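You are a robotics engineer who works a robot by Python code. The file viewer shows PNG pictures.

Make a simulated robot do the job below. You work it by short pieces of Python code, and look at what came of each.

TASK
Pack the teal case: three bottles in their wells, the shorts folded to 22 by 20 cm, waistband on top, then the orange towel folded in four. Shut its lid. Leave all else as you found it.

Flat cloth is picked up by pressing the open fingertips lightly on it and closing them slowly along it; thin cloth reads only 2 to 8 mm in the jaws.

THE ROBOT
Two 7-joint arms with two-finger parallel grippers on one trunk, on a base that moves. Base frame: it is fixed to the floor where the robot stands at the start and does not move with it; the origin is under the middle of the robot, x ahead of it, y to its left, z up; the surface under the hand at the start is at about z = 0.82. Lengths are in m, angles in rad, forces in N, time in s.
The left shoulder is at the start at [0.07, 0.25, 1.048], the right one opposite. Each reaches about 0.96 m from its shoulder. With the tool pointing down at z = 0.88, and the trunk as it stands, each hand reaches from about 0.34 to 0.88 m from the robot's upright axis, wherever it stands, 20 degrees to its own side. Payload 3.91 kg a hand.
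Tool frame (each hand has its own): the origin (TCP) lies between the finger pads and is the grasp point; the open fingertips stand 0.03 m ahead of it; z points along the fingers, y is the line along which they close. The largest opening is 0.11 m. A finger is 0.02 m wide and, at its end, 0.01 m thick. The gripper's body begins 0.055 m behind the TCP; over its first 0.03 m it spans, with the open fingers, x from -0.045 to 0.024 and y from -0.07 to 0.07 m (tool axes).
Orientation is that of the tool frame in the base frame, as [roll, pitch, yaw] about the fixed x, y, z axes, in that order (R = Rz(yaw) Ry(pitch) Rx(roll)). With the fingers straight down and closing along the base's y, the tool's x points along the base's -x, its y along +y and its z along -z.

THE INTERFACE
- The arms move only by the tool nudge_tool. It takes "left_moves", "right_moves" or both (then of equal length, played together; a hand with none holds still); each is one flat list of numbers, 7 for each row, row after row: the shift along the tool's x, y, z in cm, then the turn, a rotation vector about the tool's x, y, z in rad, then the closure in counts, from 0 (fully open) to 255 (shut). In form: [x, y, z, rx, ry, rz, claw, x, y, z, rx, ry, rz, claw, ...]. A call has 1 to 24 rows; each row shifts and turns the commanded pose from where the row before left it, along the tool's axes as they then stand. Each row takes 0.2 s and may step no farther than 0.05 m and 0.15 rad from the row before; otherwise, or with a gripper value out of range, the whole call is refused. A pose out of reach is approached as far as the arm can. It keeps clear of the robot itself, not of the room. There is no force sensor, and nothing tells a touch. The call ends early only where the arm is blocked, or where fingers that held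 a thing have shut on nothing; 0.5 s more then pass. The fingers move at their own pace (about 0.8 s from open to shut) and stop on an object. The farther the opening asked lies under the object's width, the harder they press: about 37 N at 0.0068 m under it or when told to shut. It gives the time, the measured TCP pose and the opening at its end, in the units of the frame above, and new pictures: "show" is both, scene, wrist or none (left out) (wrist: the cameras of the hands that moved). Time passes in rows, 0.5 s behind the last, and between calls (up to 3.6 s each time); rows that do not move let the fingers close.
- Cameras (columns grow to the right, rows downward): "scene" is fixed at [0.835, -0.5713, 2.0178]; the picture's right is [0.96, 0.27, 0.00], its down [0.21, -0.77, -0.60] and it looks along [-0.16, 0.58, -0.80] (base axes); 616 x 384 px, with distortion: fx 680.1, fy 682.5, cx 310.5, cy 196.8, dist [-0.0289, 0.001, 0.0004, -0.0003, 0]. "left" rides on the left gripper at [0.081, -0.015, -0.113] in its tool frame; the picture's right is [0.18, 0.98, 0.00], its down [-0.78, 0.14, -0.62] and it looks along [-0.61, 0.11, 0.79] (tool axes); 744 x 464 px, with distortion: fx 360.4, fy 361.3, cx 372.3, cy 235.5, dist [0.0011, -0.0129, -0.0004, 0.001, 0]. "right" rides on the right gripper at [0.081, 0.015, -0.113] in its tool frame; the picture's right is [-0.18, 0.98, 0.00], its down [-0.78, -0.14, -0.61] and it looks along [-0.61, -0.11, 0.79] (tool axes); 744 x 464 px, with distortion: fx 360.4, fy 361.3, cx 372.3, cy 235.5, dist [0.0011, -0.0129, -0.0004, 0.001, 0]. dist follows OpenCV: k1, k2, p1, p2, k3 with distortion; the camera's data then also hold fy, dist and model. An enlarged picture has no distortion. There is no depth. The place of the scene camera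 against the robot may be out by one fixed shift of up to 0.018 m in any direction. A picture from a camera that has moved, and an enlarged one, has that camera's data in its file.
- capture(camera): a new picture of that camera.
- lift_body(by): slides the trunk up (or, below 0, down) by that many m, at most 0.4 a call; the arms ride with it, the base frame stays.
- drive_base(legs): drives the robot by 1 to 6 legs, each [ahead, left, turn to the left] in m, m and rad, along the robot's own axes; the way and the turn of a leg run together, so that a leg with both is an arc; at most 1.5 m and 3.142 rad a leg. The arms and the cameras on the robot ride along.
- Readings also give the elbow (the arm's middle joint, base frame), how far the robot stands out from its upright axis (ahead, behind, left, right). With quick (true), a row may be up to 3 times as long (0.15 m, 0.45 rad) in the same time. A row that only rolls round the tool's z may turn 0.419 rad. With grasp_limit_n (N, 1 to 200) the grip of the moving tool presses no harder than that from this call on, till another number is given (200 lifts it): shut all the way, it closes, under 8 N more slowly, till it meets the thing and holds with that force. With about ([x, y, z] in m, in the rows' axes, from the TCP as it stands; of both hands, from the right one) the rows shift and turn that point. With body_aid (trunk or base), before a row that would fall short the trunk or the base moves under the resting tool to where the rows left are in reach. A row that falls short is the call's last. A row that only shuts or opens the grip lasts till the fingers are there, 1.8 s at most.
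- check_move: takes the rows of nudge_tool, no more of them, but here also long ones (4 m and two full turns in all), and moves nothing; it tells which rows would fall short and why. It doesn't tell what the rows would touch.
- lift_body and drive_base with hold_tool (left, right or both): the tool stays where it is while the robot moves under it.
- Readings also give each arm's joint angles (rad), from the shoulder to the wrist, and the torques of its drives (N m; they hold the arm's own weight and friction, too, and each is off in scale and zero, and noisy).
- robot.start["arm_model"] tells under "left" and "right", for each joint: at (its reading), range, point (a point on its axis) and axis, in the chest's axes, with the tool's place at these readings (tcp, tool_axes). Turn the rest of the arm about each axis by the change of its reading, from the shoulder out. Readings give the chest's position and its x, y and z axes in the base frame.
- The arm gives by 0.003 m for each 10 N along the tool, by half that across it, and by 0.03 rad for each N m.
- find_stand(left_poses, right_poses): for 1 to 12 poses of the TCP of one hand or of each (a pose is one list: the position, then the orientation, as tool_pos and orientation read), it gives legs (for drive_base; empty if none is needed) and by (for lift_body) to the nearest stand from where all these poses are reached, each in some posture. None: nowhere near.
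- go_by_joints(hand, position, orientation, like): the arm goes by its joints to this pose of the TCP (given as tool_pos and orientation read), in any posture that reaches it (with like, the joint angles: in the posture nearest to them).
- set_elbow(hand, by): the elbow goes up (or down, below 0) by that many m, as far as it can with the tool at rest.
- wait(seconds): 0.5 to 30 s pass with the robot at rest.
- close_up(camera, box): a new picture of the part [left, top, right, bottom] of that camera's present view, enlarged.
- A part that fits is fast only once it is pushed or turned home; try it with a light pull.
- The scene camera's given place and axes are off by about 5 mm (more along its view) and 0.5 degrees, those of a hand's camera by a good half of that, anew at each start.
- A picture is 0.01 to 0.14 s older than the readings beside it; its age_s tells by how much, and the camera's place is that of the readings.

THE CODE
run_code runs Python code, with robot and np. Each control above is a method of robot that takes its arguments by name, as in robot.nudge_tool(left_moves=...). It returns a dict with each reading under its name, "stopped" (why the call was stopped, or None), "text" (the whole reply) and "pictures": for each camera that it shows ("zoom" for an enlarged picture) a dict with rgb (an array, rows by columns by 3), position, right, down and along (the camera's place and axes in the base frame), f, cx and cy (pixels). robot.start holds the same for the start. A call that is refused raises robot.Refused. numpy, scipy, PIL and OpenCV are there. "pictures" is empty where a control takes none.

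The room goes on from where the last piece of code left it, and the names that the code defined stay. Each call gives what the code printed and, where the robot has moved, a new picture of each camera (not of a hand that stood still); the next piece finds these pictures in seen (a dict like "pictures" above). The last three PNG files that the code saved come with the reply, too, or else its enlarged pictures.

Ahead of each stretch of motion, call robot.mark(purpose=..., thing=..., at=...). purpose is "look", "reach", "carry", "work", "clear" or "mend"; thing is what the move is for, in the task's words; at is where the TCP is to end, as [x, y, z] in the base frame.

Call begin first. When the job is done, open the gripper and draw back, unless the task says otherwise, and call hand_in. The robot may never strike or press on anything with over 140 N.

Request:
begin()

```text
The code runs in /workdir/runs/start0.
time: 0.0
left_tool_pos: [0.3501, 0.5402, 0.6572]
left_orientation: [3.141, 0.0, 3.138]
left_finger_gap: 0.11
left_joint angles: [-0.41, 0.834, 0.398, 2.004, 0.911, -1.735, 0.073]
left_joint torques: [4.18, 16.69, 6.27, 6.23, 0.0, 0.01, 0.0]
left_elbow: [-0.0179, 0.551, 0.7991]
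right_tool_pos: [0.404, -0.1283, 1.2294]
right_orientation: [-3.136, -0.003, 3.14]
right_finger_gap: 0.11
right_joint angles: [2.644, 0.579, -1.876, 1.785, -0.651, 1.728, -2.004]
right_joint torques: [17.25, -1.68, 9.4, -6.39, -0.13, -0.15, 0.22]
right_elbow: [0.24, -0.4531, 1.348]
trunk travel left (down, up): [-0.483, 0.457]
robot x, y, heading: [-0.0004, 0.0026, -0.002]
stands out: [0.46, 0.29, 0.63, 0.53]
chest position: [0.0008, 0.0009, 1.0477]
chest axes: [[1.0, 0.0002, -0.0008], [-0.0002, 1.0, -0.0007], [0.0008, 0.0007, 1.0]]
at 0 s; pictures: scene, right, left
```

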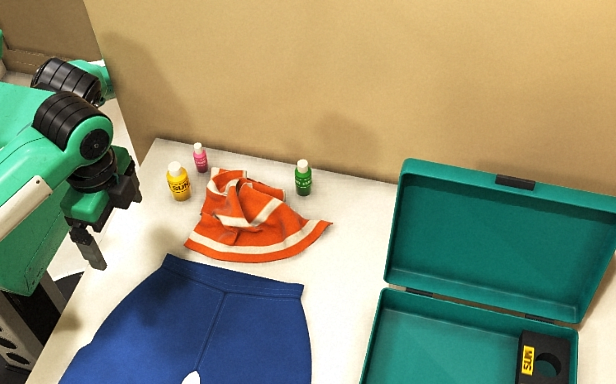

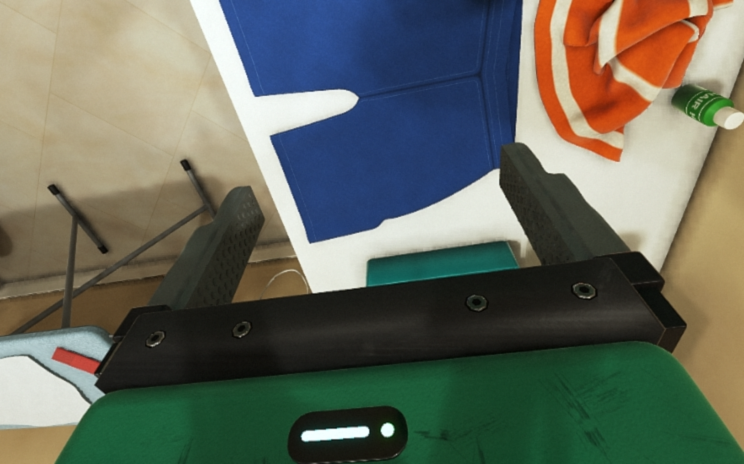

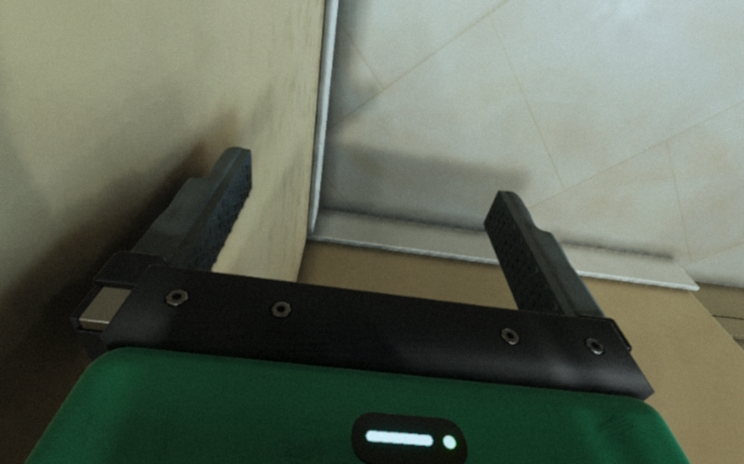

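```python
import json
print(robot.start.keys())
for k,v in robot.start.items():
    if k not in ('pictures','text'): print(k, v)
for k,p in robot.start['pictures'].items():
    print(k, {a:(b if a!='rgb' else b.shape) for a,b in p.items()})
from PIL import Image
im=Image.fromarray(robot.start['pictures']['scene']['rgb']).resize((1848,1152),Image.LANCZOS); im.save('scene0.png')
```

```text
dict_keys(['stopped', 'text', 'time', 'left_tool_pos', 'left_orientation', 'left_finger_gap', 'left_joint angles', 'left_joint torques', 'left_elbow', 'right_tool_pos', 'right_orientation', 'right_finger_gap', 'right_joint angles', 'right_joint torques', 'right_elbow', 'trunk travel left (down, up)', 'robot x, y, heading', 'stands out', 'chest position', 'chest axes', 'pictures', 'arm_model'])
stopped None
time 0.0
left_tool_pos [0.3501, 0.5402, 0.6572]
left_orientation [3.141, 0.0, 3.138]
left_finger_gap 0.11
left_joint angles [-0.41, 0.834, 0.398, 2.004, 0.911, -1.735, 0.073]
left_joint torques [4.18, 16.69, 6.27, 6.23, 0.0, 0.01, 0.0]
left_elbow [-0.0179, 0.551, 0.7991]
right_tool_pos [0.404, -0.1283, 1.2294]
right_orientation [-3.136, -0.003, 3.14]
right_finger_gap 0.11
right_joint angles [2.644, 0.579, -1.876, 1.785, -0.651, 1.728, -2.004]
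right_joint torques [17.25, -1.68, 9.4, -6.39, -0.13, -0.15, 0.22]
right_elbow [0.24, -0.4531, 1.348]
trunk travel left (down, up) [-0.483, 0.457]
robot x, y, heading [-0.0004, 0.0026, -0.002]
stands out [0.46, 0.29, 0.63, 0.53]
chest position [0.0008, 0.0009, 1.0477]
chest axes [[1.0, 0.0002, -0.0008], [-0.0002, 1.0, -0.0007], [0.0008, 0.0007, 1.0]]
arm_model {'left': {'at': [-0.40945, 0.83392, 0.39794, 2.00416, 0.91141, -1.73556, 0.07243], 'range': [[-1.15192, 2.96706], [-0.40143, 2.56563], [-2.56563, 2.56563], [0.03491, 2.51327], [-2.86234, 2.86234], [-2.00713, 2.00713], [-3.00197, 3.00197]], 'point': [[0.0691, 0.1737, 0.0005], [0.0691, 0.2493, 0.0005], [0.037, 0.3382, -0.0734], [-0.0185, 0.5509, -0.248], [0.1011, 0.5577, -0.2404], [0.3485, 0.5389, -0.1988], [0.3486, 0.539, -0.2538]], 'axis': [[0.0, -1.0, -0.0007], [0.9177, 0.0003, -0.3974], [0.267, -0.741, 0.6162], [0.0844, -0.619, -0.7809], [-0.9834, 0.0747, -0.1655], [-0.0753, -0.9972, -0.0023], [-0.0016, -0.0021, 1.0]], 'slides': [False, False, False, False, False, False, False], 'tcp': [0.3489, 0.5393, -0.3888], 'tool_axes': [[-1.0, 0.0029, -0.0016], [0.0029, 1.0, 0.0021], [0.0016, 0.0021, -1.0]]}, 'right': {'at': [2.64435, 0.57927, -1.87553, 1.78634, -0.65066, 1.72823, -2.00294], 'range': [[-1.15192, 2.96706], [-0.40143, 2.56563], [-2.56563, 2.56563], [0.03491, 2.51327], [-2.86234, 2.86234], [-2.00713, 2.00713], [-3.00197, 3.00197]], 'point': [[0.0691, -0.1751, 0.0003], [0.0691, -0.2507, 0.0002], [0.1169, -0.3165, 0.0885], [0.2388, -0.4539, 0.3007], [0.298, -0.355, 0.3345], [0.4025, -0.1294, 0.3727], [0.4024, -0.1296, 0.3177]], 'axis': [[0.0, -1.0, -0.0007], [0.8792, 0.0003, -0.4764], [0.3987, -0.5479, 0.7354], [-0.7605, 0.2507, 0.599], [0.4155, 0.8968, 0.1521], [-0.9074, 0.4203, 0.0005], [-0.0024, -0.0041, -1.0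]], 'slides': [False, False, False, False, False, False, False], 'tcp': [0.402, -0.1302, 0.1827], 'tool_axes': [[-1.0, 0.0016, 0.0024], [0.0016, 1.0, -0.0041], [-0.0024, -0.0041, -1.0]]}}
scene {'position': array([ 0.835 , -0.5713,  2.0178]), 'right': array([0.9637, 0.2671, 0.    ]), 'down': array([ 0.2136, -0.7705, -0.6005]), 'along': array([-0.1604,  0.5787, -0.7996]), 'f': 680.1, 'cx': 310.5, 'cy': 196.8, 'fy': 682.5, 'dist': array([-0.0289,  0.001 ,  0.0004, -0.0003,  0.    ]), 'model': 'radial', 'age_s': 0.081, 'rgb': (384, 616, 3)}
right {'position': array([ 0.3223, -0.1117,  1.3416]), 'right': array([ 0.1803,  0.9836, -0.0059]), 'down': array([ 0.7786, -0.1391,  0.612 ]), 'along': array([ 0.6011, -0.115 , -0.7908]), 'f': 360.4, 'cx': 372.3, 'cy': 235.5, 'fy': 361.3, 'dist': array([ 0.0011, -0.0129, -0.0004,  0.001 ,  0.    ]), 'model': 'radial', 'age_s': 0.028, 'rgb': (464, 744, 3)}
left {'position': array([0.2686, 0.5251, 0.7698]), 'right': array([-0.1748,  0.9846,  0.0013]), 'down': array([0.7769, 0.1371, 0.6145]), 'along': array([ 0.6048,  0.1084, -0.7889]), 'f': 360.4, 'cx': 372.3, 'cy': 235.5, 'fy': 361.3, 'dist': array([ 0.0011, -0.0129, -0.0004,  0.001 ,  0.    ]), 'model': 'radial', 'age_s': 0.036, 'rgb': (464, 744, 3)}
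at 0 s; pictures: scene0.png
```

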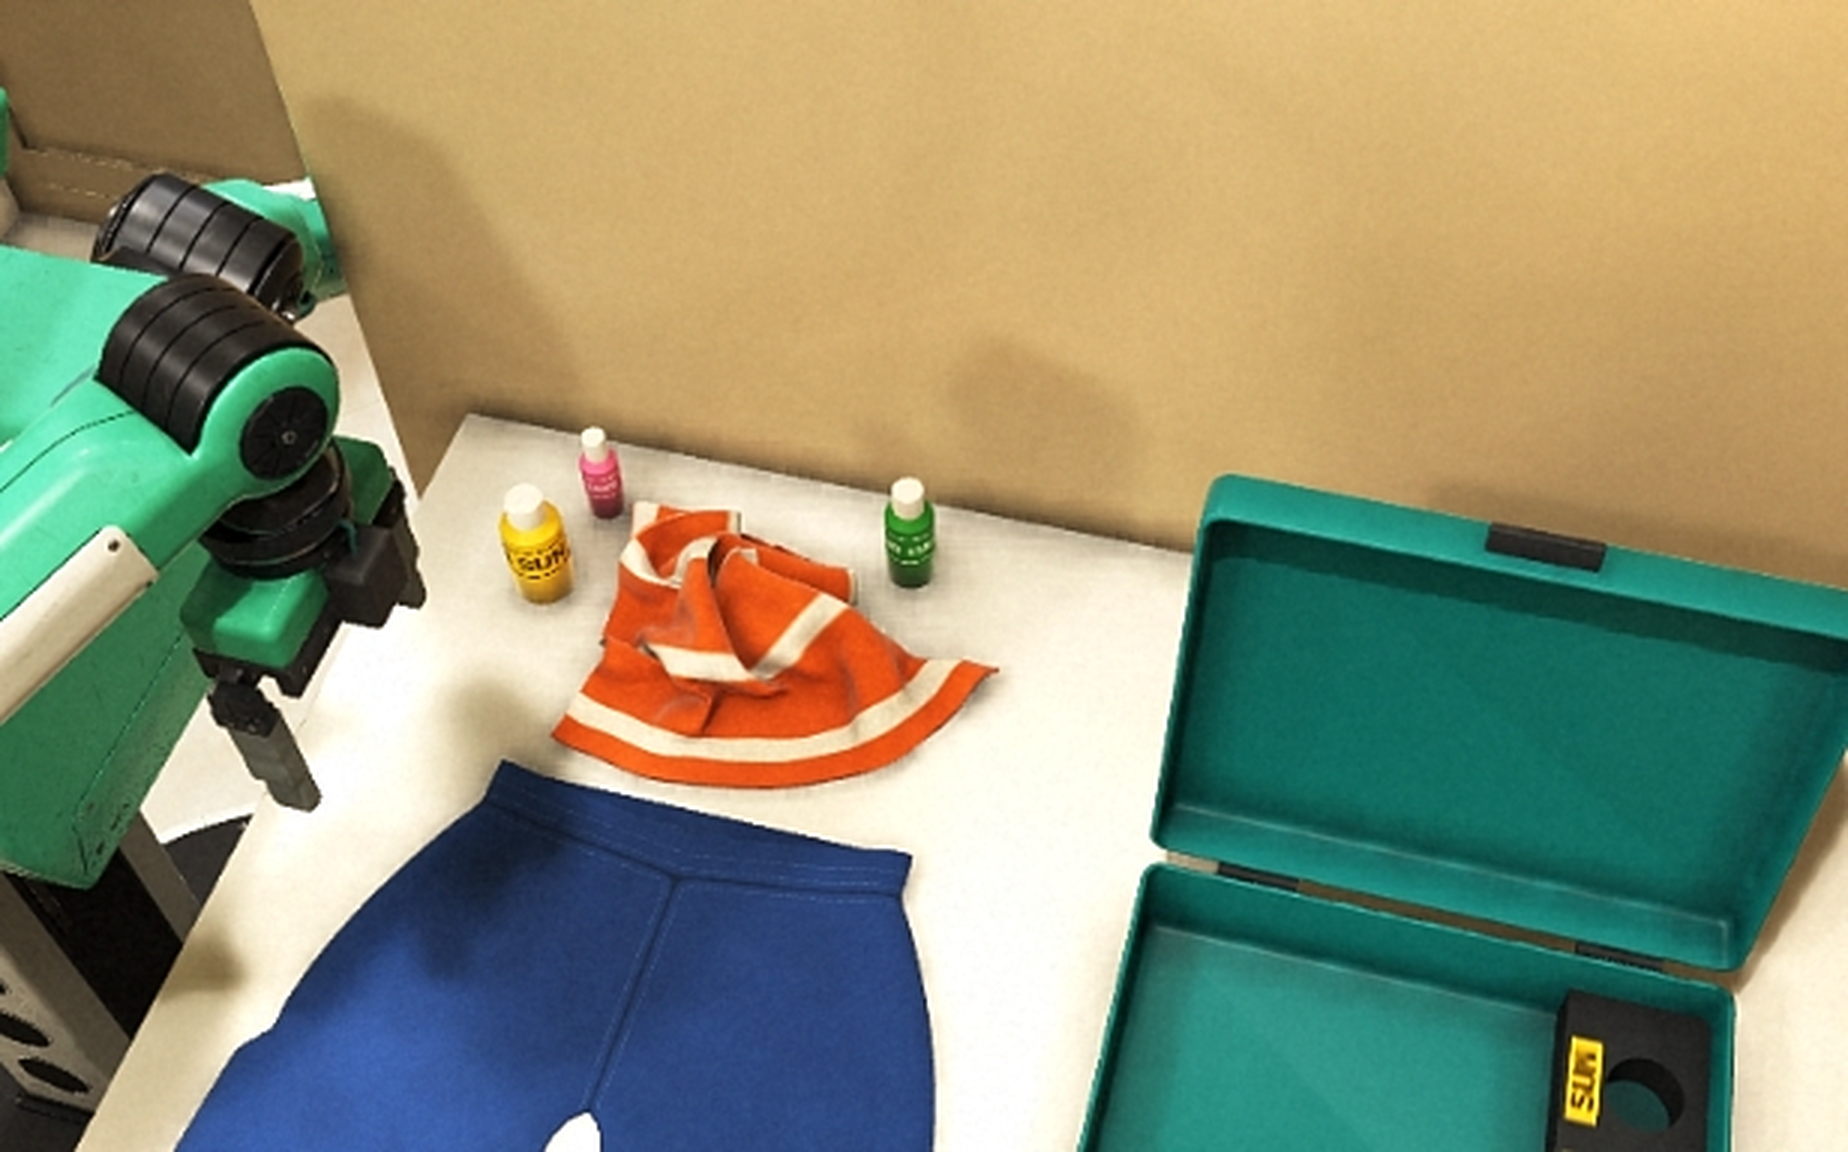

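```python
import cv2
from scipy.spatial.transform import Rotation as Rot
def Kof(p):
    return np.array([[p['f'],0,p['cx']],[0,p.get('fy',p['f']),p['cy']],[0,0,1.]])
def ray(p,u,v):
    d=p.get('dist',None)
    if d is None: d=np.zeros(5)
    xy=cv2.undistortPoints(np.array([[[u,v]]],float),Kof(p),np.array(d,float))[0,0]
    r=xy[0]*np.array(p['right'])+xy[1]*np.array(p['down'])+np.array(p['along'])
    return np.array(p['position'],float), r/np.linalg.norm(r)
def onz(p,u,v,z):
    o,r=ray(p,u,v); return o+r*(z-o[2])/r[2]
def proj(p,X):
    X=np.atleast_2d(np.array(X,float))-np.array(p['position'])
    c=np.stack([X@np.array(p['right']),X@np.array(p['down']),X@np.array(p['along'])],1)
    d=p.get('dist',None)
    if d is None: d=np.zeros(5)
    uv,_=cv2.projectPoints(c,np.zeros(3),np.zeros(3),Kof(p),np.array(d,float))
    return uv[:,0,:]
def tri(*obs):
    A=np.zeros((3,3));b=np.zeros(3);rs=[]
    for p,u,v in obs:
        o,r=ray(p,u,v);M=np.eye(3)-np.outer(r,r);A+=M;b+=M@o;rs.append((o,r))
    X=np.linalg.solve(A,b)
    return X,[float(np.linalg.norm(np.cross(X-o,r))) for o,r in rs]
def ortho(p,x0,x1,y0,y1,z,s=1000,grid=0.05,fn=None):
    # top view: columns = +x, rows = -y
    xs=np.arange(x0,x1,1/s);ys=np.arange(y1,y0,-1/s)
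    X,Y=np.meshgrid(xs,ys);P=np.stack([X.ravel(),Y.ravel(),np.full(X.size,z)],1)
    Q=P-np.array(p['position'])
    c=np.stack([Q@np.array(p['right']),Q@np.array(p['down']),Q@np.array(p['along'])],1)
    a=c[:,0]/c[:,2];b=c[:,1]/c[:,2];r2=a*a+b*b
    d=p.get('dist',None)
    if d is None: d=np.zeros(5)
    k=1+d[0]*r2+d[1]*r2**2+d[4]*r2**3
    a2=a*k+2*d[2]*a*b+d[3]*(r2+2*a*a);b2=b*k+d[2]*(r2+2*b*b)+2*d[3]*a*b
    u=p['f']*a2+p['cx'];v=p.get('fy',p['f'])*b2+p['cy']
    bad=(c[:,2]<=0)|(r2>2.5);u[bad]=-10;v[bad]=-10
    out=cv2.remap(np.ascontiguousarray(p['rgb']),u.reshape(X.shape).astype(np.float32),v.reshape(X.shape).astype(np.float32),cv2.INTER_CUBIC)
    if grid:
        ov=out.copy()
        for gx in np.arange(np.ceil(x0/grid)*grid,x1,grid):
            c_=int(round((gx-x0)*s));cv2.line(ov,(c_,0),(c_,out.shape[0]),(255,0,255),1)
        for gy in np.arange(np.ceil(y0/grid)*grid,y1,grid):
            r_=int(round((y1-gy)*s));cv2.line(ov,(0,r_),(out.shape[1],r_),(255,0,255),1)
        out=cv2.addWeighted(out,0.7,ov,0.3,0)
        for gx in np.arange(np.ceil(x0/grid)*grid,x1,grid):
            c_=int(round((gx-x0)*s));cv2.putText(out,f'{gx:.2f}',(c_-15,12),0,0.4,(255,0,255),1)
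        for gy in np.arange(np.ceil(y0/grid)*grid,y1,grid):
            r_=int(round((y1-gy)*s));cv2.putText(out,f'{gy:.2f}',(0,r_+4),0,0.4,(255,0,255),1)
    if fn: Image.fromarray(out).save(fn)
    return out
S0=robot.start['pictures']['scene'];R0=robot.start['pictures']['right'];L0=robot.start['pictures']['left']
print(tri((S0,196.5,370.5),(R0,358,97)))
print(tri((S0,332.5,222.5),(R0,619,160)))
print(tri((S0,302.5,162.5),(R0,733,117)))
print(tri((S0,225,293),(R0,480,75)))
ortho(S0,0.1,1.6,-0.5,0.7,0.82,fn='o_scene.png')
ortho(R0,0.1,1.6,-0.9,0.7,0.82,s=800,fn='o_right.png')
Image.fromarray(R0['rgb']).resize((1488,928),Image.LANCZOS).save('r0.png')
```

```text
(array([ 0.48595336, -0.1536225 ,  0.80557102]), [0.014069725033554295, 0.014069725033554333])
(array([0.65581591, 0.2445092 , 0.79974945]), [0.00936821866672825, 0.009368218666728267])
(array([0.56706226, 0.32815394, 0.87879863]), [0.007803697826402582, 0.007803697826402462])
(array([0.48503999, 0.02031392, 0.79839018]), [0.01002276298023037, 0.010022762980230417])
at 0 s; pictures: o_scene.png, o_right.png, r0.png
```

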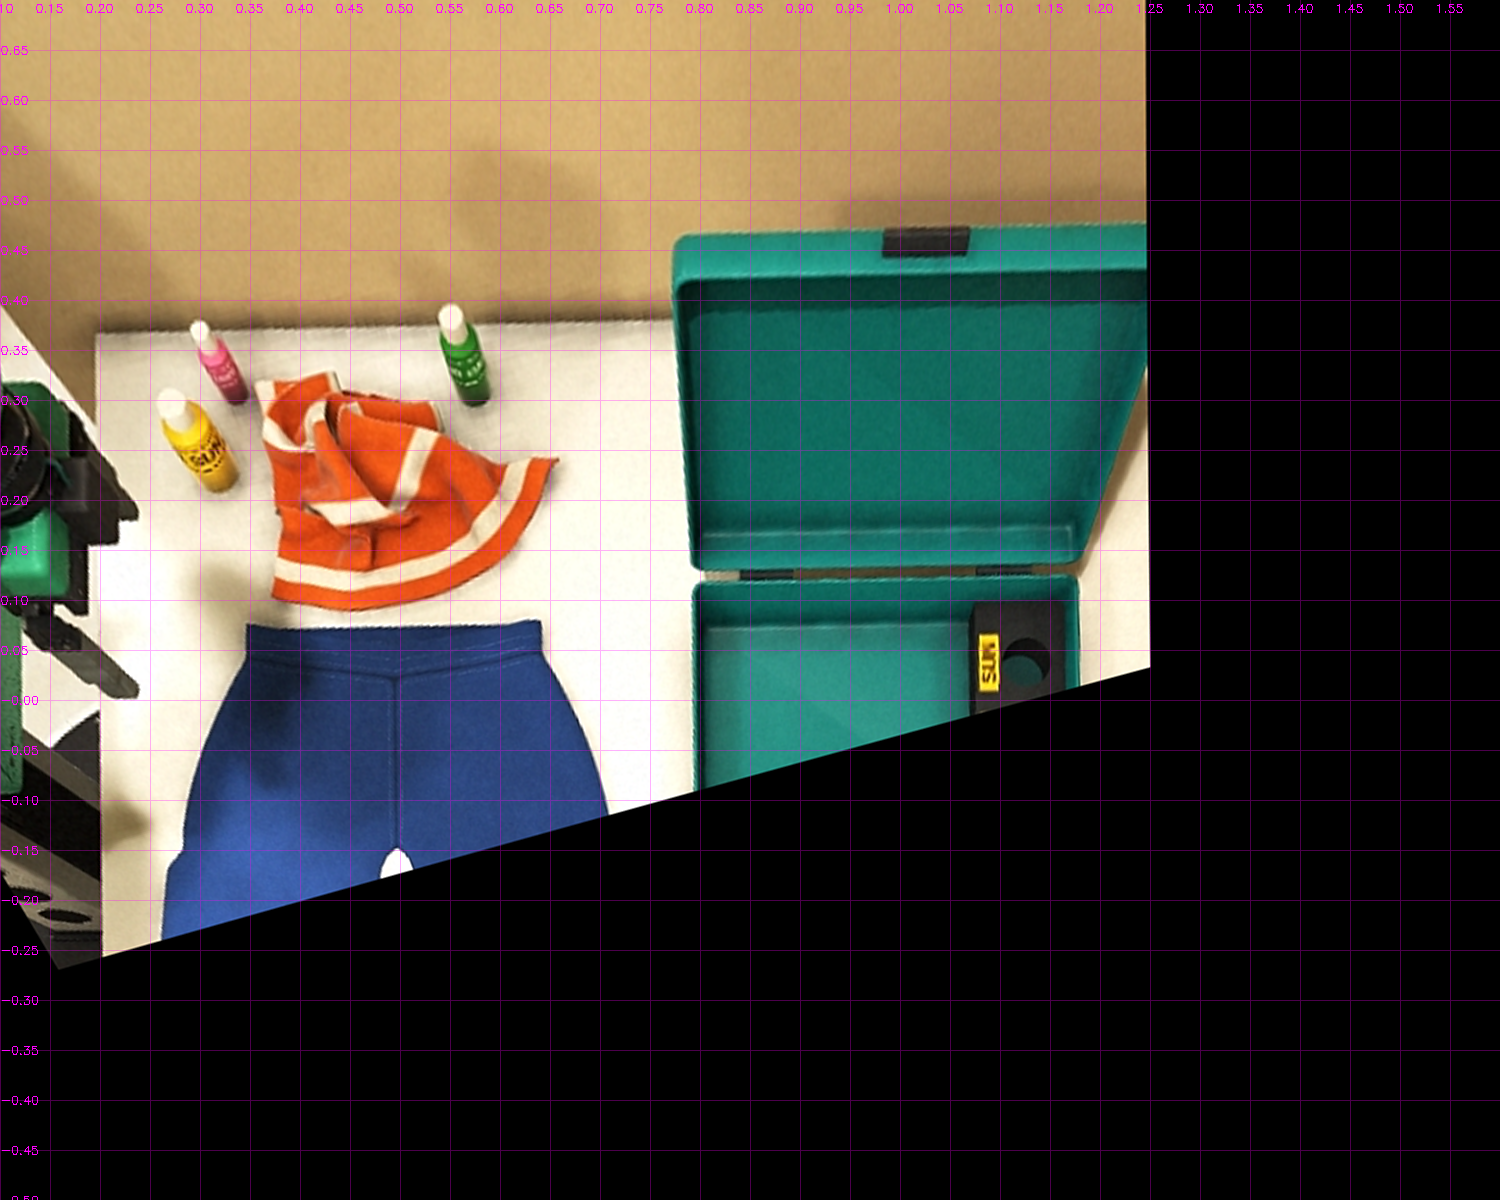

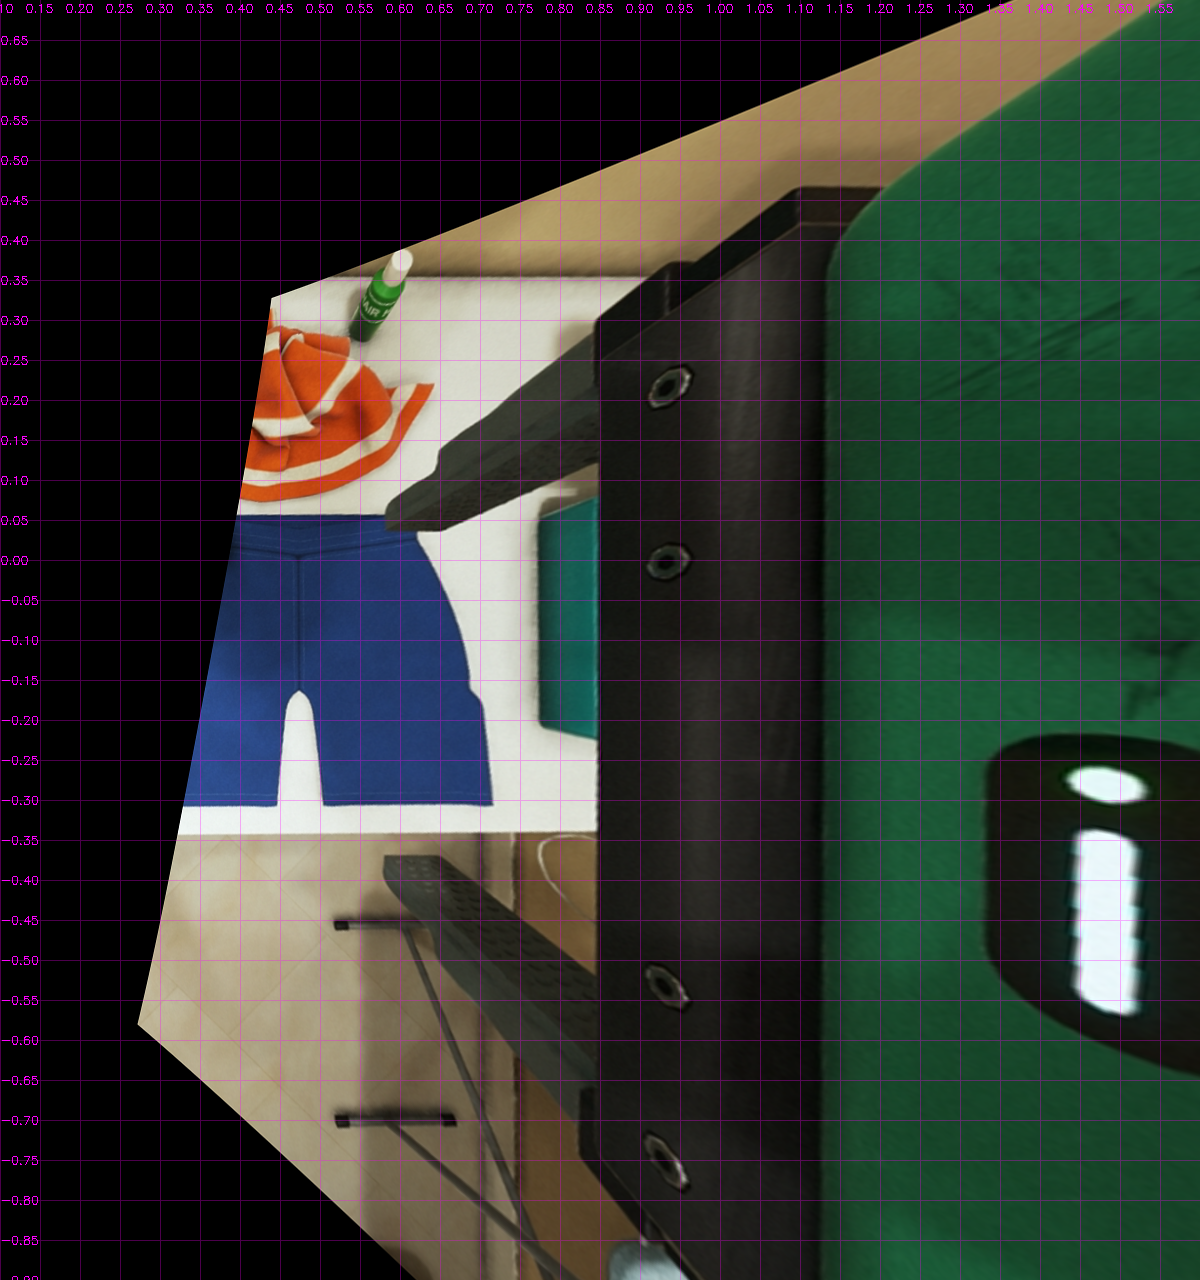

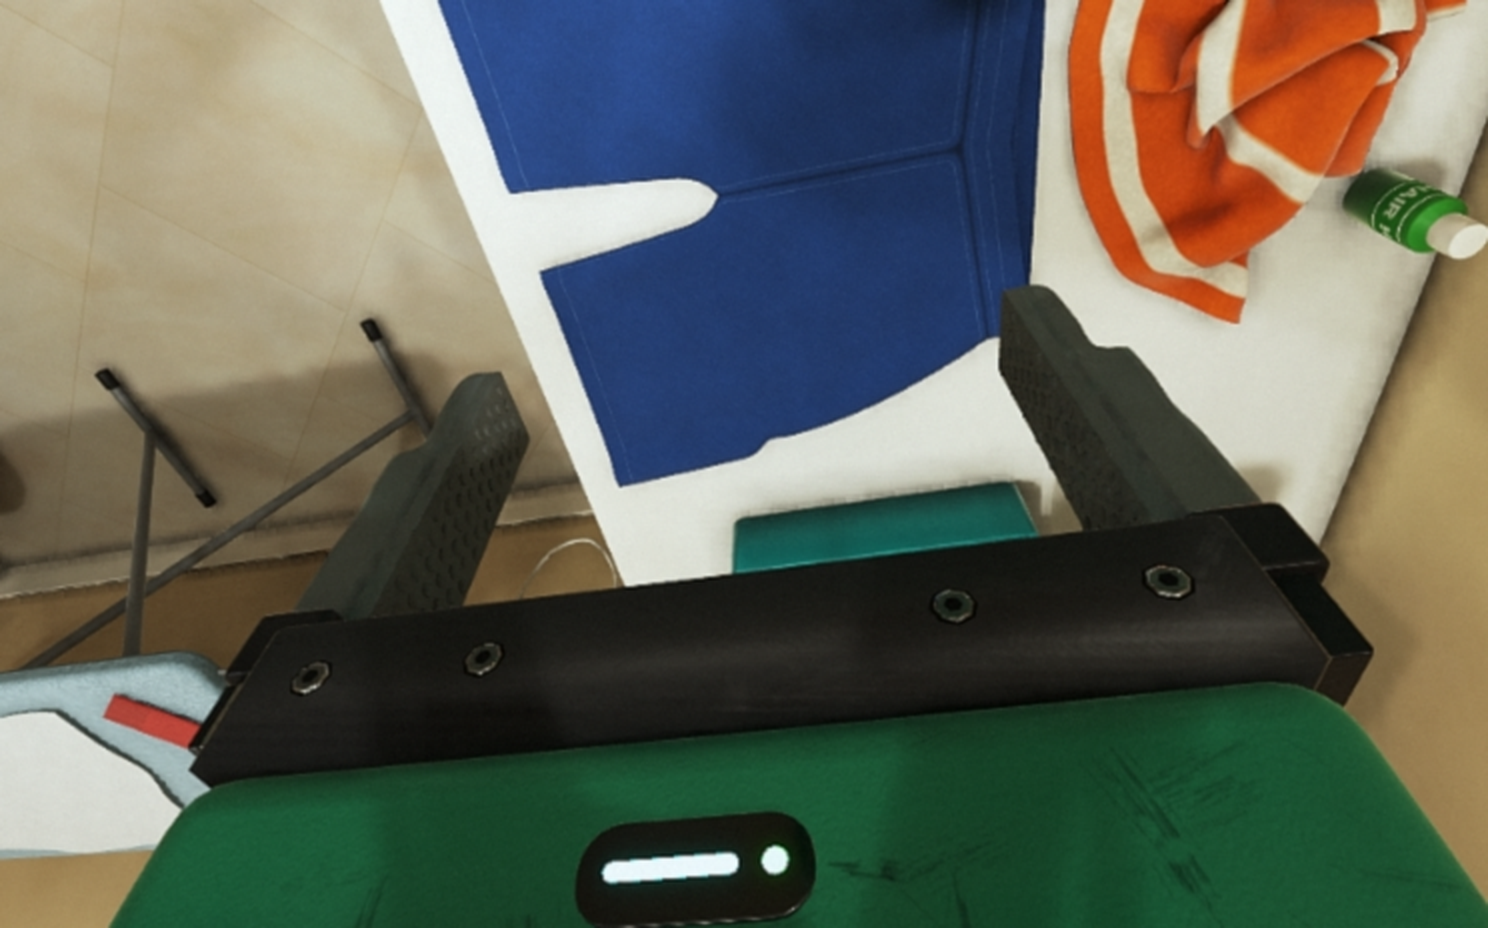

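```python
def zoom(cam,box,fn=None):
    r=robot.close_up(camera=cam,box=list(box)); p=r['pictures']['zoom']
    if fn: Image.fromarray(p['rgb']).save(fn)
    return p
Z1=zoom('scene',[150,130,350,270],'z1.png')
print({a:(b if a!='rgb' else b.shape) for a,b in Z1.items()})
Z2=zoom('scene',[0,200,200,384],'z2.png')
Z3=zoom('scene',[350,140,616,384],'z3.png')
for nm,(u,v) in dict(f1=(184,160),f2=(51,186),f2b=(104,251),wall1=(0,283),wall2=(285,241)).items(): print(nm,onz(R0,u,v,0.0))
for z in (0.8,0.9):
  for nm,(u,v) in dict(b1=(110,338),b2=(85,326),b3=(0,336),b4=(0,428),b5=(70,425)).items(): print(z,nm,onz(R0,u,v,z))
for nm,(u,v) in dict(w1=(326,0),w2=(310,235),w3=(340,0),w4=(320,208),w5=(680,262),w6=(697,288)).items(): print(nm,onz(L0,u,v,0.0),onz(L0,u,v,0.08))
```

```text
{'position': array([ 0.835 , -0.5713,  2.0178]), 'right': array([0.9637, 0.2671, 0.    ]), 'down': array([ 0.2136, -0.7705, -0.6005]), 'along': array([-0.1604,  0.5787, -0.7996]), 'f': 1873.1, 'cx': 474.9, 'cy': 183.7, 'age_s': 0.081, 'rgb': (385, 616, 3)}
f1 [ 0.82592264 -0.99226775  0.        ]
f2 [ 0.8330395  -1.62624969  0.        ]
f2b [ 1.20482578 -1.62570275  0.        ]
wall1 [ 1.30759752 -2.34399123  0.        ]
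wall2 [ 1.30140241 -0.72322203  0.        ]
0.8 b1 [ 0.93448896 -0.88691353  0.8       ]
0.8 b2 [ 0.88230667 -0.91875402  0.8       ]
0.8 b3 [ 0.88297121 -1.16876112  0.8       ]
0.8 b4 [ 1.33135778 -1.60477059  0.8       ]
0.8 b5 [ 1.33745702 -1.32102453  0.8       ]
0.9 b1 [ 0.82145555 -0.74377957  0.9       ]
0.9 b2 [ 0.7789081  -0.76974109  0.9       ]
0.9 b3 [ 0.77944994 -0.97358736  0.9       ]
0.9 b4 [ 1.14504726 -1.32909286  0.9       ]
0.9 b5 [ 1.15002035 -1.09773713  0.9       ]
w1 [0.34635281 0.45508617 0.        ] [0.33827249 0.46236223 0.08      ]
w2 [0.88638   0.4646107 0.       ] [0.82217839 0.47089694 0.08      ]
w3 [0.34201059 0.47988788 0.        ] [0.33438153 0.48458646 0.08      ]
w4 [0.79450626 0.48368056 0.        ] [0.73985245 0.48798499 0.08      ]
w5 [0.80004691 1.52303398 0.        ] [0.7448173  1.41932559 0.08      ]
w6 [0.88688549 1.65123643 0.        ] [0.82263134 1.53420484 0.08      ]
at 0 s; pictures: z1.png, z2.png, z3.png
```

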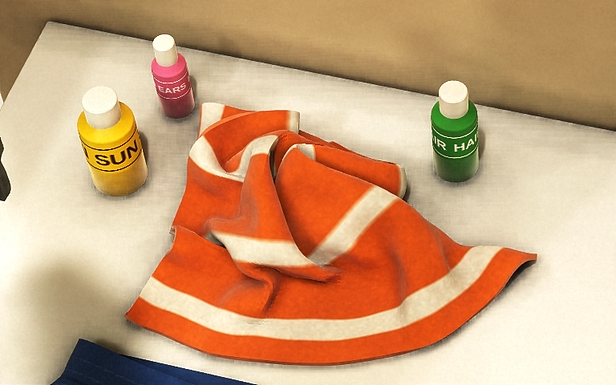

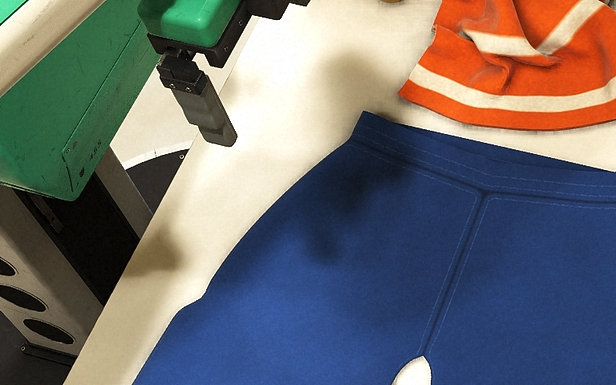

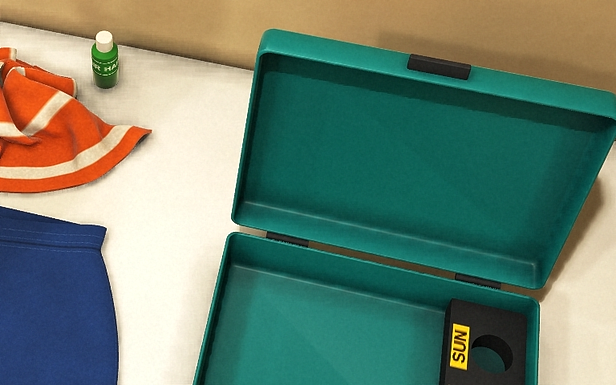

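```python
Z4=zoom('scene',[175,160,340,268])
Image.fromarray(Z4['rgb']).resize((1232,770),Image.LANCZOS).save('z4.png')
Z5=zoom('scene',[0,0,200,125],'z5.png')
Z6=zoom('right',[0,140,330,440],'z6.png')
```

```text
at 0 s; pictures: z4.png, z5.png, z6.png
```

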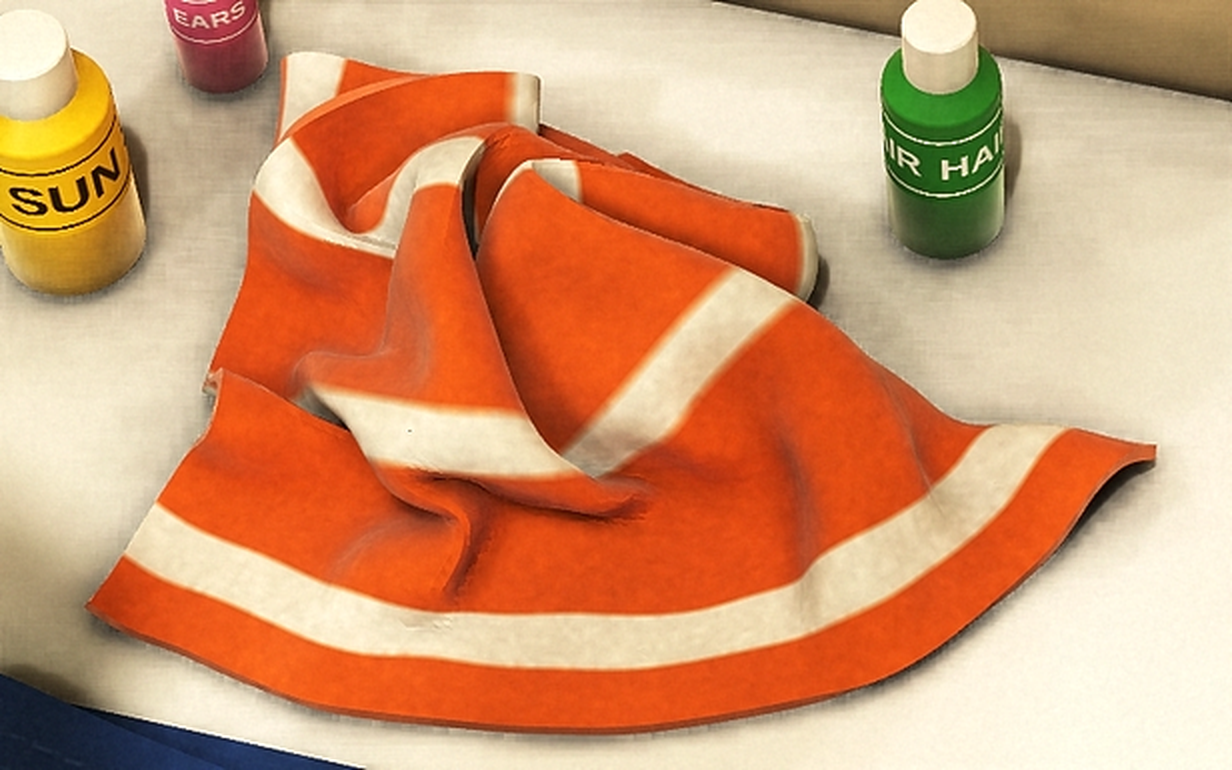

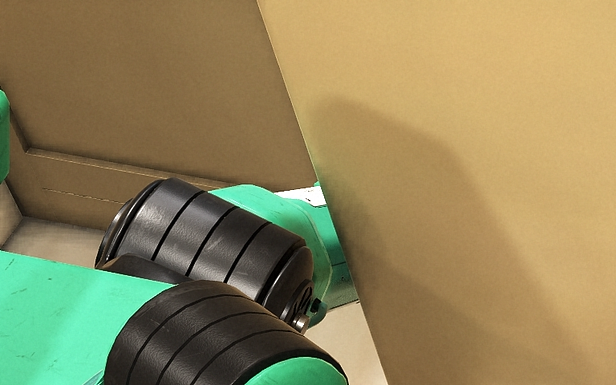

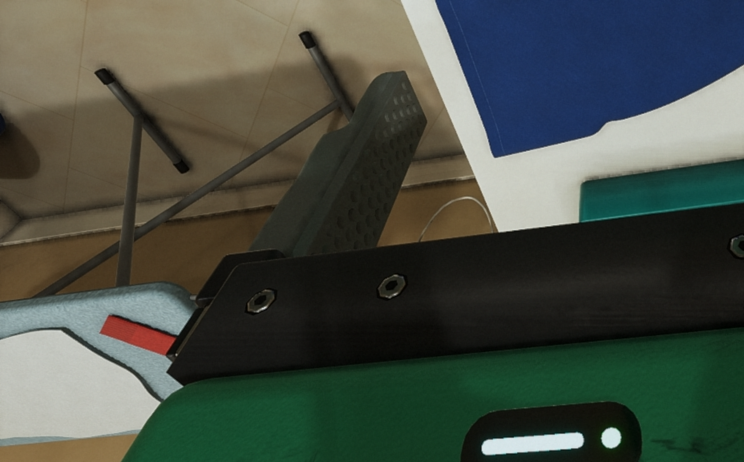

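```python
def ony(p,u,v,y):
    o,r=ray(p,u,v); return o+r*(y-o[1])/r[1]
def onx(p,u,v,x):
    o,r=ray(p,u,v); return o+r*(x-o[0])/r[0]
for y in (0.38,0.41,0.45): print('partition end',ony(Z5,258,0,y),ony(Z5,387,384,y))
print('floor',onz(Z5,22,218,0),onz(Z5,100,228,0),onz(Z5,3,248,0))
print('base',onz(Z2,125,168,0.25),onz(Z2,188,150,0.25),onz(Z2,20,350,0.25))
print('chest corner',ony(Z2,72,200,-0.1),ony(Z2,72,200,-0.15))
# scene vs right camera offset on the table plane
pairs=[((196.5,370.5),(358,97)),((332.5,222.5),(619.5,161)),((225.3,292.5),(480,75))]
for z in (0.81,0.82,0.83):
  print(z,[np.round(onz(S0,*a,z)-onz(R0,*b,z),4) for a,b in pairs])
for nm,(u,v) in dict(crotch=(358.5,97.5),hemLi=(255,96),hemRi=(270,135.5),hemRo=(309.5,243),notchR=(384,219.5),waistR=(495,168),wtop=(522,0),wtop2=(515,140),edge1=(190,0),edge2=(311,292),back1=(743,62),back2=(662,275),case1=(368,259),case2=(507,241)).items(): print(nm,np.round(onz(R0,u,v,0.82),4))
Z7=zoom('scene',[155,135,225,210],'z7.png')
Z8=zoom('scene',[270,150,340,205],'z8.png')
Z9=zoom('scene',[490,315,600,384],'z9.png')
```

```text
partition end [0.10692907 0.38       1.18470984] [0.11183834 0.38       0.82472212]
partition end [0.08396877 0.41       1.15843769] [0.08903286 0.41       0.78709746]
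partition end [0.05335505 0.45       1.12340814] [0.05862556 0.45       0.73693126]
floor [-1.02266    1.1933892  0.       ] [-0.90572011  1.20450968  0.        ] [-1.01610389  1.13186645  0.        ]
base [-0.1755336   0.20267111  0.25      ] [-0.10252955  0.25369616  0.25      ] [-0.17532227 -0.08085594  0.25      ]
chest corner [ 0.13077011 -0.1         0.8403163 ] [ 0.20548153 -0.15        0.965235  ]
0.81 [array([0.0199, 0.0203, 0.    ]), array([0.009 , 0.0208, 0.    ]), array([0.0149, 0.0176, 0.    ])]
0.82 [array([ 0.0256,  0.0158, -0.    ]), array([ 0.0166,  0.0204, -0.    ]), array([ 0.0207,  0.015 , -0.    ])]
0.83 [array([0.0313, 0.0112, 0.    ]), array([0.0242, 0.02  , 0.    ]), array([0.0264, 0.0123, 0.    ])]
crotch [ 0.4735 -0.1625  0.82  ]
hemLi [ 0.4452 -0.306   0.82  ]
hemRi [ 0.5042 -0.3054  0.82  ]
hemRo [ 0.7155 -0.3059  0.82  ]
notchR [ 0.6873 -0.1607  0.82  ]
waistR [0.6197 0.0294 0.82  ]
wtop [0.3955 0.0566 0.82  ]
wtop2 [0.5773 0.0581 0.82  ]
edge1 [ 0.3218 -0.342   0.82  ]
edge2 [ 0.8425 -0.3403  0.82  ]
back1 [0.517 0.356 0.82 ]
back2 [0.9182 0.3627 0.82  ]
case1 [ 0.7735 -0.206   0.82  ]
case2 [0.7751 0.0548 0.82  ]
at 0 s; pictures: z7.png, z8.png, z9.png
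```

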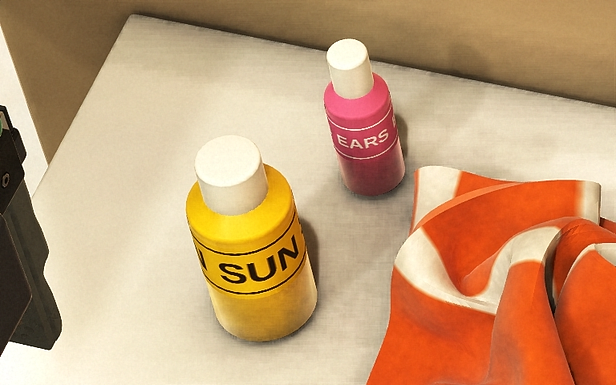

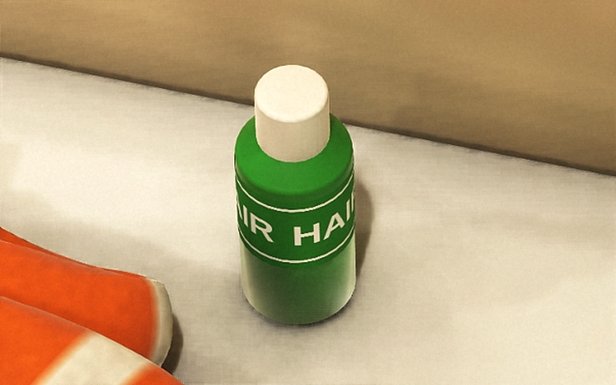

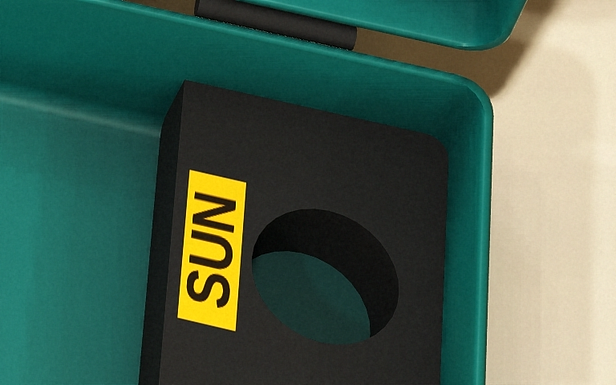

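```python
from scipy.optimize import least_squares
def bottle(p,base_front,cap_c,wpx,capw):
    B=onz(p,*base_front,0.82)
    o=np.array(p['position']); d=(B-o)[:2]; d/=np.linalg.norm(d)
    depth=(B-o)@p['along']
    D=wpx/p['f']*(depth-0.02)
    C=B[:2]+d*D/2
    o,r=ray(p,*cap_c); t=((C-o[:2])@r[:2])/(r[:2]@r[:2]); T=o+t*r
    return dict(C=C,D=D,top=T,capD=capw/p['f']*((T-o)@p['along']))
print('sun',bottle(Z7,(274,342),(228,159),108,67))
print('ears',bottle(Z7,(377,196),(347,54),65,41))
print('hair',bottle(Z8,(299,324),(291,93),118,73))
AM=robot.start['arm_model']
def fk(side,q,full=False):
    m=AM[side];R=np.eye(3);t=np.zeros(3);pts=[]
    for i in range(7):
        a=np.array(m['axis'][i]);a=a/np.linalg.norm(a);p=np.array(m['point'][i])
        pts.append(R@p+t)
        Ri=Rot.from_rotvec(a*(q[i]-m['at'][i])).as_matrix()
        t=R@(p-Ri@p)+t;R=R@Ri
    P=R@np.array(m['tcp'])+t;A=R@np.array(m['tool_axes']).T
    return (P,A,pts) if full else (P,A)
for s in ('left','right'):
    P,A,pts=fk(s,AM[s]['at'],True)
    print(s,[round(float(np.linalg.norm(pts[i]-pts[j])),3) for i,j in ((1,3),(3,5),(5,6))],np.linalg.norm(P-pts[5]))
    P,A,pts=fk(s,[0,0,0,0,0,0,0],True);print(np.round(P,3),np.round(A,2),np.round(pts,3))
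```

```text
sun {'C': array([0.31727913, 0.22751242]), 'D': np.float64(0.045416577017882785), 'top': array([0.31727994, 0.22751295, 0.91622199]), 'capD': np.float64(0.027333138972586678)}
ears {'C': array([0.33634089, 0.3074414 ]), 'D': np.float64(0.028226283120968223), 'top': array([0.33579497, 0.30713115, 0.89909644]), 'capD': np.float64(0.017392406412013724)}
hair {'C': array([0.57490409, 0.31045612]), 'D': np.float64(0.036568034736135104), 'top': array([0.57346999, 0.31003056, 0.91142602]), 'capD': np.float64(0.021977899152966753)}
left [0.4, 0.37, 0.055] 0.190000842103397
[ 0.07   0.25  -0.959] [[-1. -0.  0.]
 [-0.  1.  0.]
 [-0.  0. -1.]] [[ 0.069  0.174  0.   ]
 [ 0.069  0.249  0.001]
 [ 0.069  0.249 -0.119]
 [ 0.089  0.25  -0.399]
 [ 0.07   0.25  -0.518]
 [ 0.07   0.25  -0.769]
 [ 0.07   0.25  -0.824]]
right [0.4, 0.371, 0.055] 0.1900023420908279
[ 0.07 -0.25 -0.96] [[-1.  0.  0.]
 [ 0.  1.  0.]
 [-0.  0. -1.]] [[ 0.069 -0.175  0.   ]
 [ 0.069 -0.251  0.   ]
 [ 0.069 -0.251 -0.12 ]
 [ 0.089 -0.25  -0.4  ]
 [ 0.069 -0.25  -0.518]
 [ 0.07  -0.25  -0.77 ]
 [ 0.07  -0.25  -0.825]]
at 0 s; pictures: none, as the robot has not moved
```

```python
ST={k:v for k,v in robot.start.items() if k not in('pictures','text')}
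CMD={}; CLAW={'left':0,'right':0}
def upd(r):
    for k,v in r.items():
        if k not in('pictures','text'): ST[k]=v
    return r
def meas(h):
    return np.array(ST[h+'_tool_pos'],float), Rot.from_euler('xyz',ST[h+'_orientation']).as_matrix()
def brief(r=None):
    for h in('left','right'):
        print(h,ST[h+'_tool_pos'],ST[h+'_orientation'],'gap',ST[h+'_finger_gap'],'q',ST[h+'_joint angles'],'elb',ST[h+'_elbow'])
    print('t',ST['time'],'base',ST['robot x, y, heading'],'chest',ST['chest position'],'out',ST['stands out'],'stopped',ST.get('stopped'))
def leg_to(a,b):
    th=b[2]-a[2];c,s=np.cos(a[2]),np.sin(a[2]);d=np.array([c*(b[0]-a[0])+s*(b[1]-a[1]),-s*(b[0]-a[0])+c*(b[1]-a[1])])
    if abs(th)>1e-4:
        V=np.array([[np.sin(th),-(1-np.cos(th))],[1-np.cos(th),np.sin(th)]])/th; d=np.linalg.solve(V,d)
    return [float(d[0]),float(d[1]),float(th)]
def drive(poses,**kw):
    a=ST['robot x, y, heading'];legs=[]
    for b in poses: legs.append(leg_to(a,b));a=b
    print('legs',np.round(legs,3))
    r=upd(robot.drive_base(legs=legs,**kw));CMD.clear();return r
robot.mark(purpose='reach',thing='bottles',at=[0.23,-0.64,1.23])
r=drive([(-0.215,-0.04,0.4),(-0.19,-0.68,0.4)])
print(r['text'])
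```

```text
legs [[-0.22   0.001  0.402]
 [-0.226 -0.599  0.   ]]
time: 5.2
left_tool_pos: [-0.0788, -0.047, 0.6572]
left_orientation: [-3.141, 0.0, -2.742]
left_finger_gap: 0.11
left_joint angles: [-0.412, 0.834, 0.4, 2.005, 0.913, -1.735, 0.072]
left_joint torques: [3.87, 14.75, 6.64, 6.36, 0.01, -0.01, 0.04]
left_elbow: [-0.4219, -0.1809, 0.799]
right_tool_pos: [0.2337, -0.6407, 1.2291]
right_orientation: [-3.135, -0.005, -2.74]
right_finger_gap: 0.11
right_joint angles: [2.646, 0.579, -1.874, 1.787, -0.649, 1.73, -2.002]
right_joint torques: [17.92, -1.79, 9.26, -6.69, -0.16, -0.21, 0.19]
right_elbow: [0.209, -1.004, 1.3491]
trunk travel left (down, up): [-0.483, 0.457]
robot x, y, heading: [-0.1951, -0.6807, 0.403]
stands out: [0.46, 0.29, 0.63, 0.53]
chest position: [-0.1875, -0.6798, 1.0476]
chest axes: [[0.9198, 0.3924, -0.0019], [-0.3924, 0.9198, -0.0007], [0.0015, 0.0014, 1.0]]
at 5 s; pictures: scene, right, left
```

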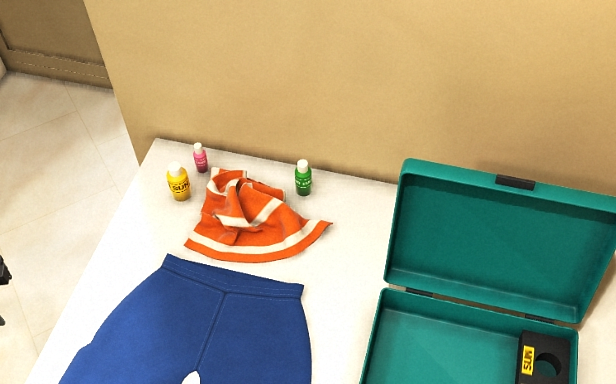

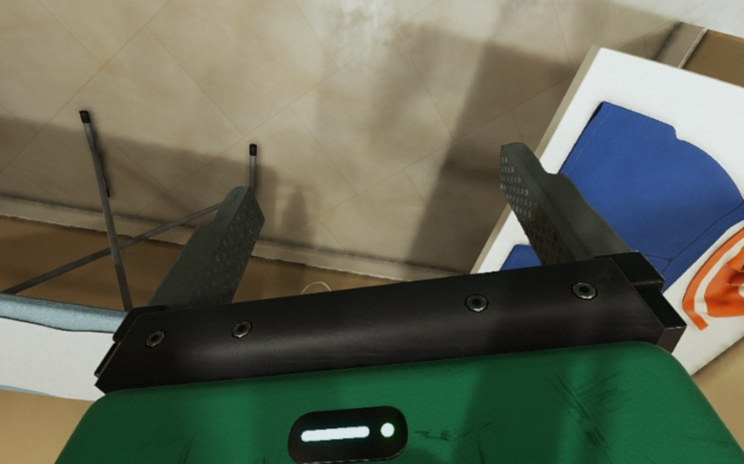

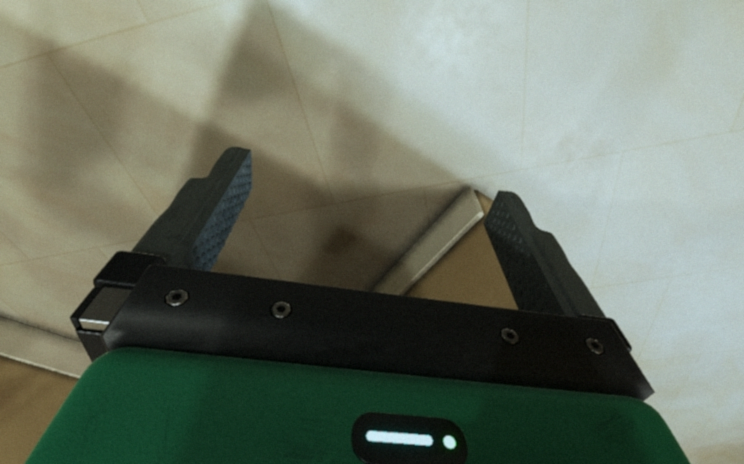

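```python
brief()
R1=seen['right'];S1=seen['scene']
print(R1['position'])
ortho(R1,0.05,0.95,-0.5,0.45,0.82,s=1200,fn='o1.png')
for nm,(u,v) in dict(corner=(600,47),hemLo=(603,100),notchL=(674,125)).items(): print(nm,np.round(onz(R1,u,v,0.82),4))
print('foot',onz(R1,253,146,0),onz(R1,83,113,0))
print('towel corner',tri((R1,697,331),(R0,619.5,161)))
for z in (0.8,0.85,0.9): print(onz(R1,125,310,z),onz(R1,0,295,z))
Z=zoom('right',[450,20,744,380],'z.png')
```

```text
left [-0.0788, -0.047, 0.6572] [-3.141, 0.0, -2.742] gap 0.11 q [-0.412, 0.834, 0.4, 2.005, 0.913, -1.735, 0.072] elb [-0.4219, -0.1809, 0.799]
right [0.2337, -0.6407, 1.2291] [-3.135, -0.005, -2.74] gap 0.11 q [2.646, 0.579, -1.874, 1.787, -0.649, 1.73, -2.002] elb [0.209, -1.004, 1.3491]
t 5.2 base [-0.1951, -0.6807, 0.403] chest [-0.1875, -0.6798, 1.0476] out [0.46, 0.29, 0.63, 0.53] stopped None
[ 0.1525 -0.6567  1.3416]
corner [ 0.1782 -0.3506  0.82  ]
hemLo [ 0.2377 -0.3066  0.82  ]
notchL [ 0.2457 -0.1822  0.82  ]
foot [ 0.83657026 -0.99568805  0.        ] [ 8.43839225e-01 -1.62947319e+00 -2.22044605e-16]
towel corner (array([0.64942466, 0.22473935, 0.81482992]), [0.004007014215085181, 0.004007014215085348])
[ 0.8987922 -1.0722509  0.8      ] [ 0.91449529 -1.34595429  0.8       ]
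[ 0.82989521 -1.03388763  0.85      ] [ 0.84414861 -1.28232298  0.85      ]
[ 0.76099822 -0.99552437  0.9       ] [ 0.77380192 -1.21869168  0.9       ]
at 5 s; pictures: o1.png, z.png
```

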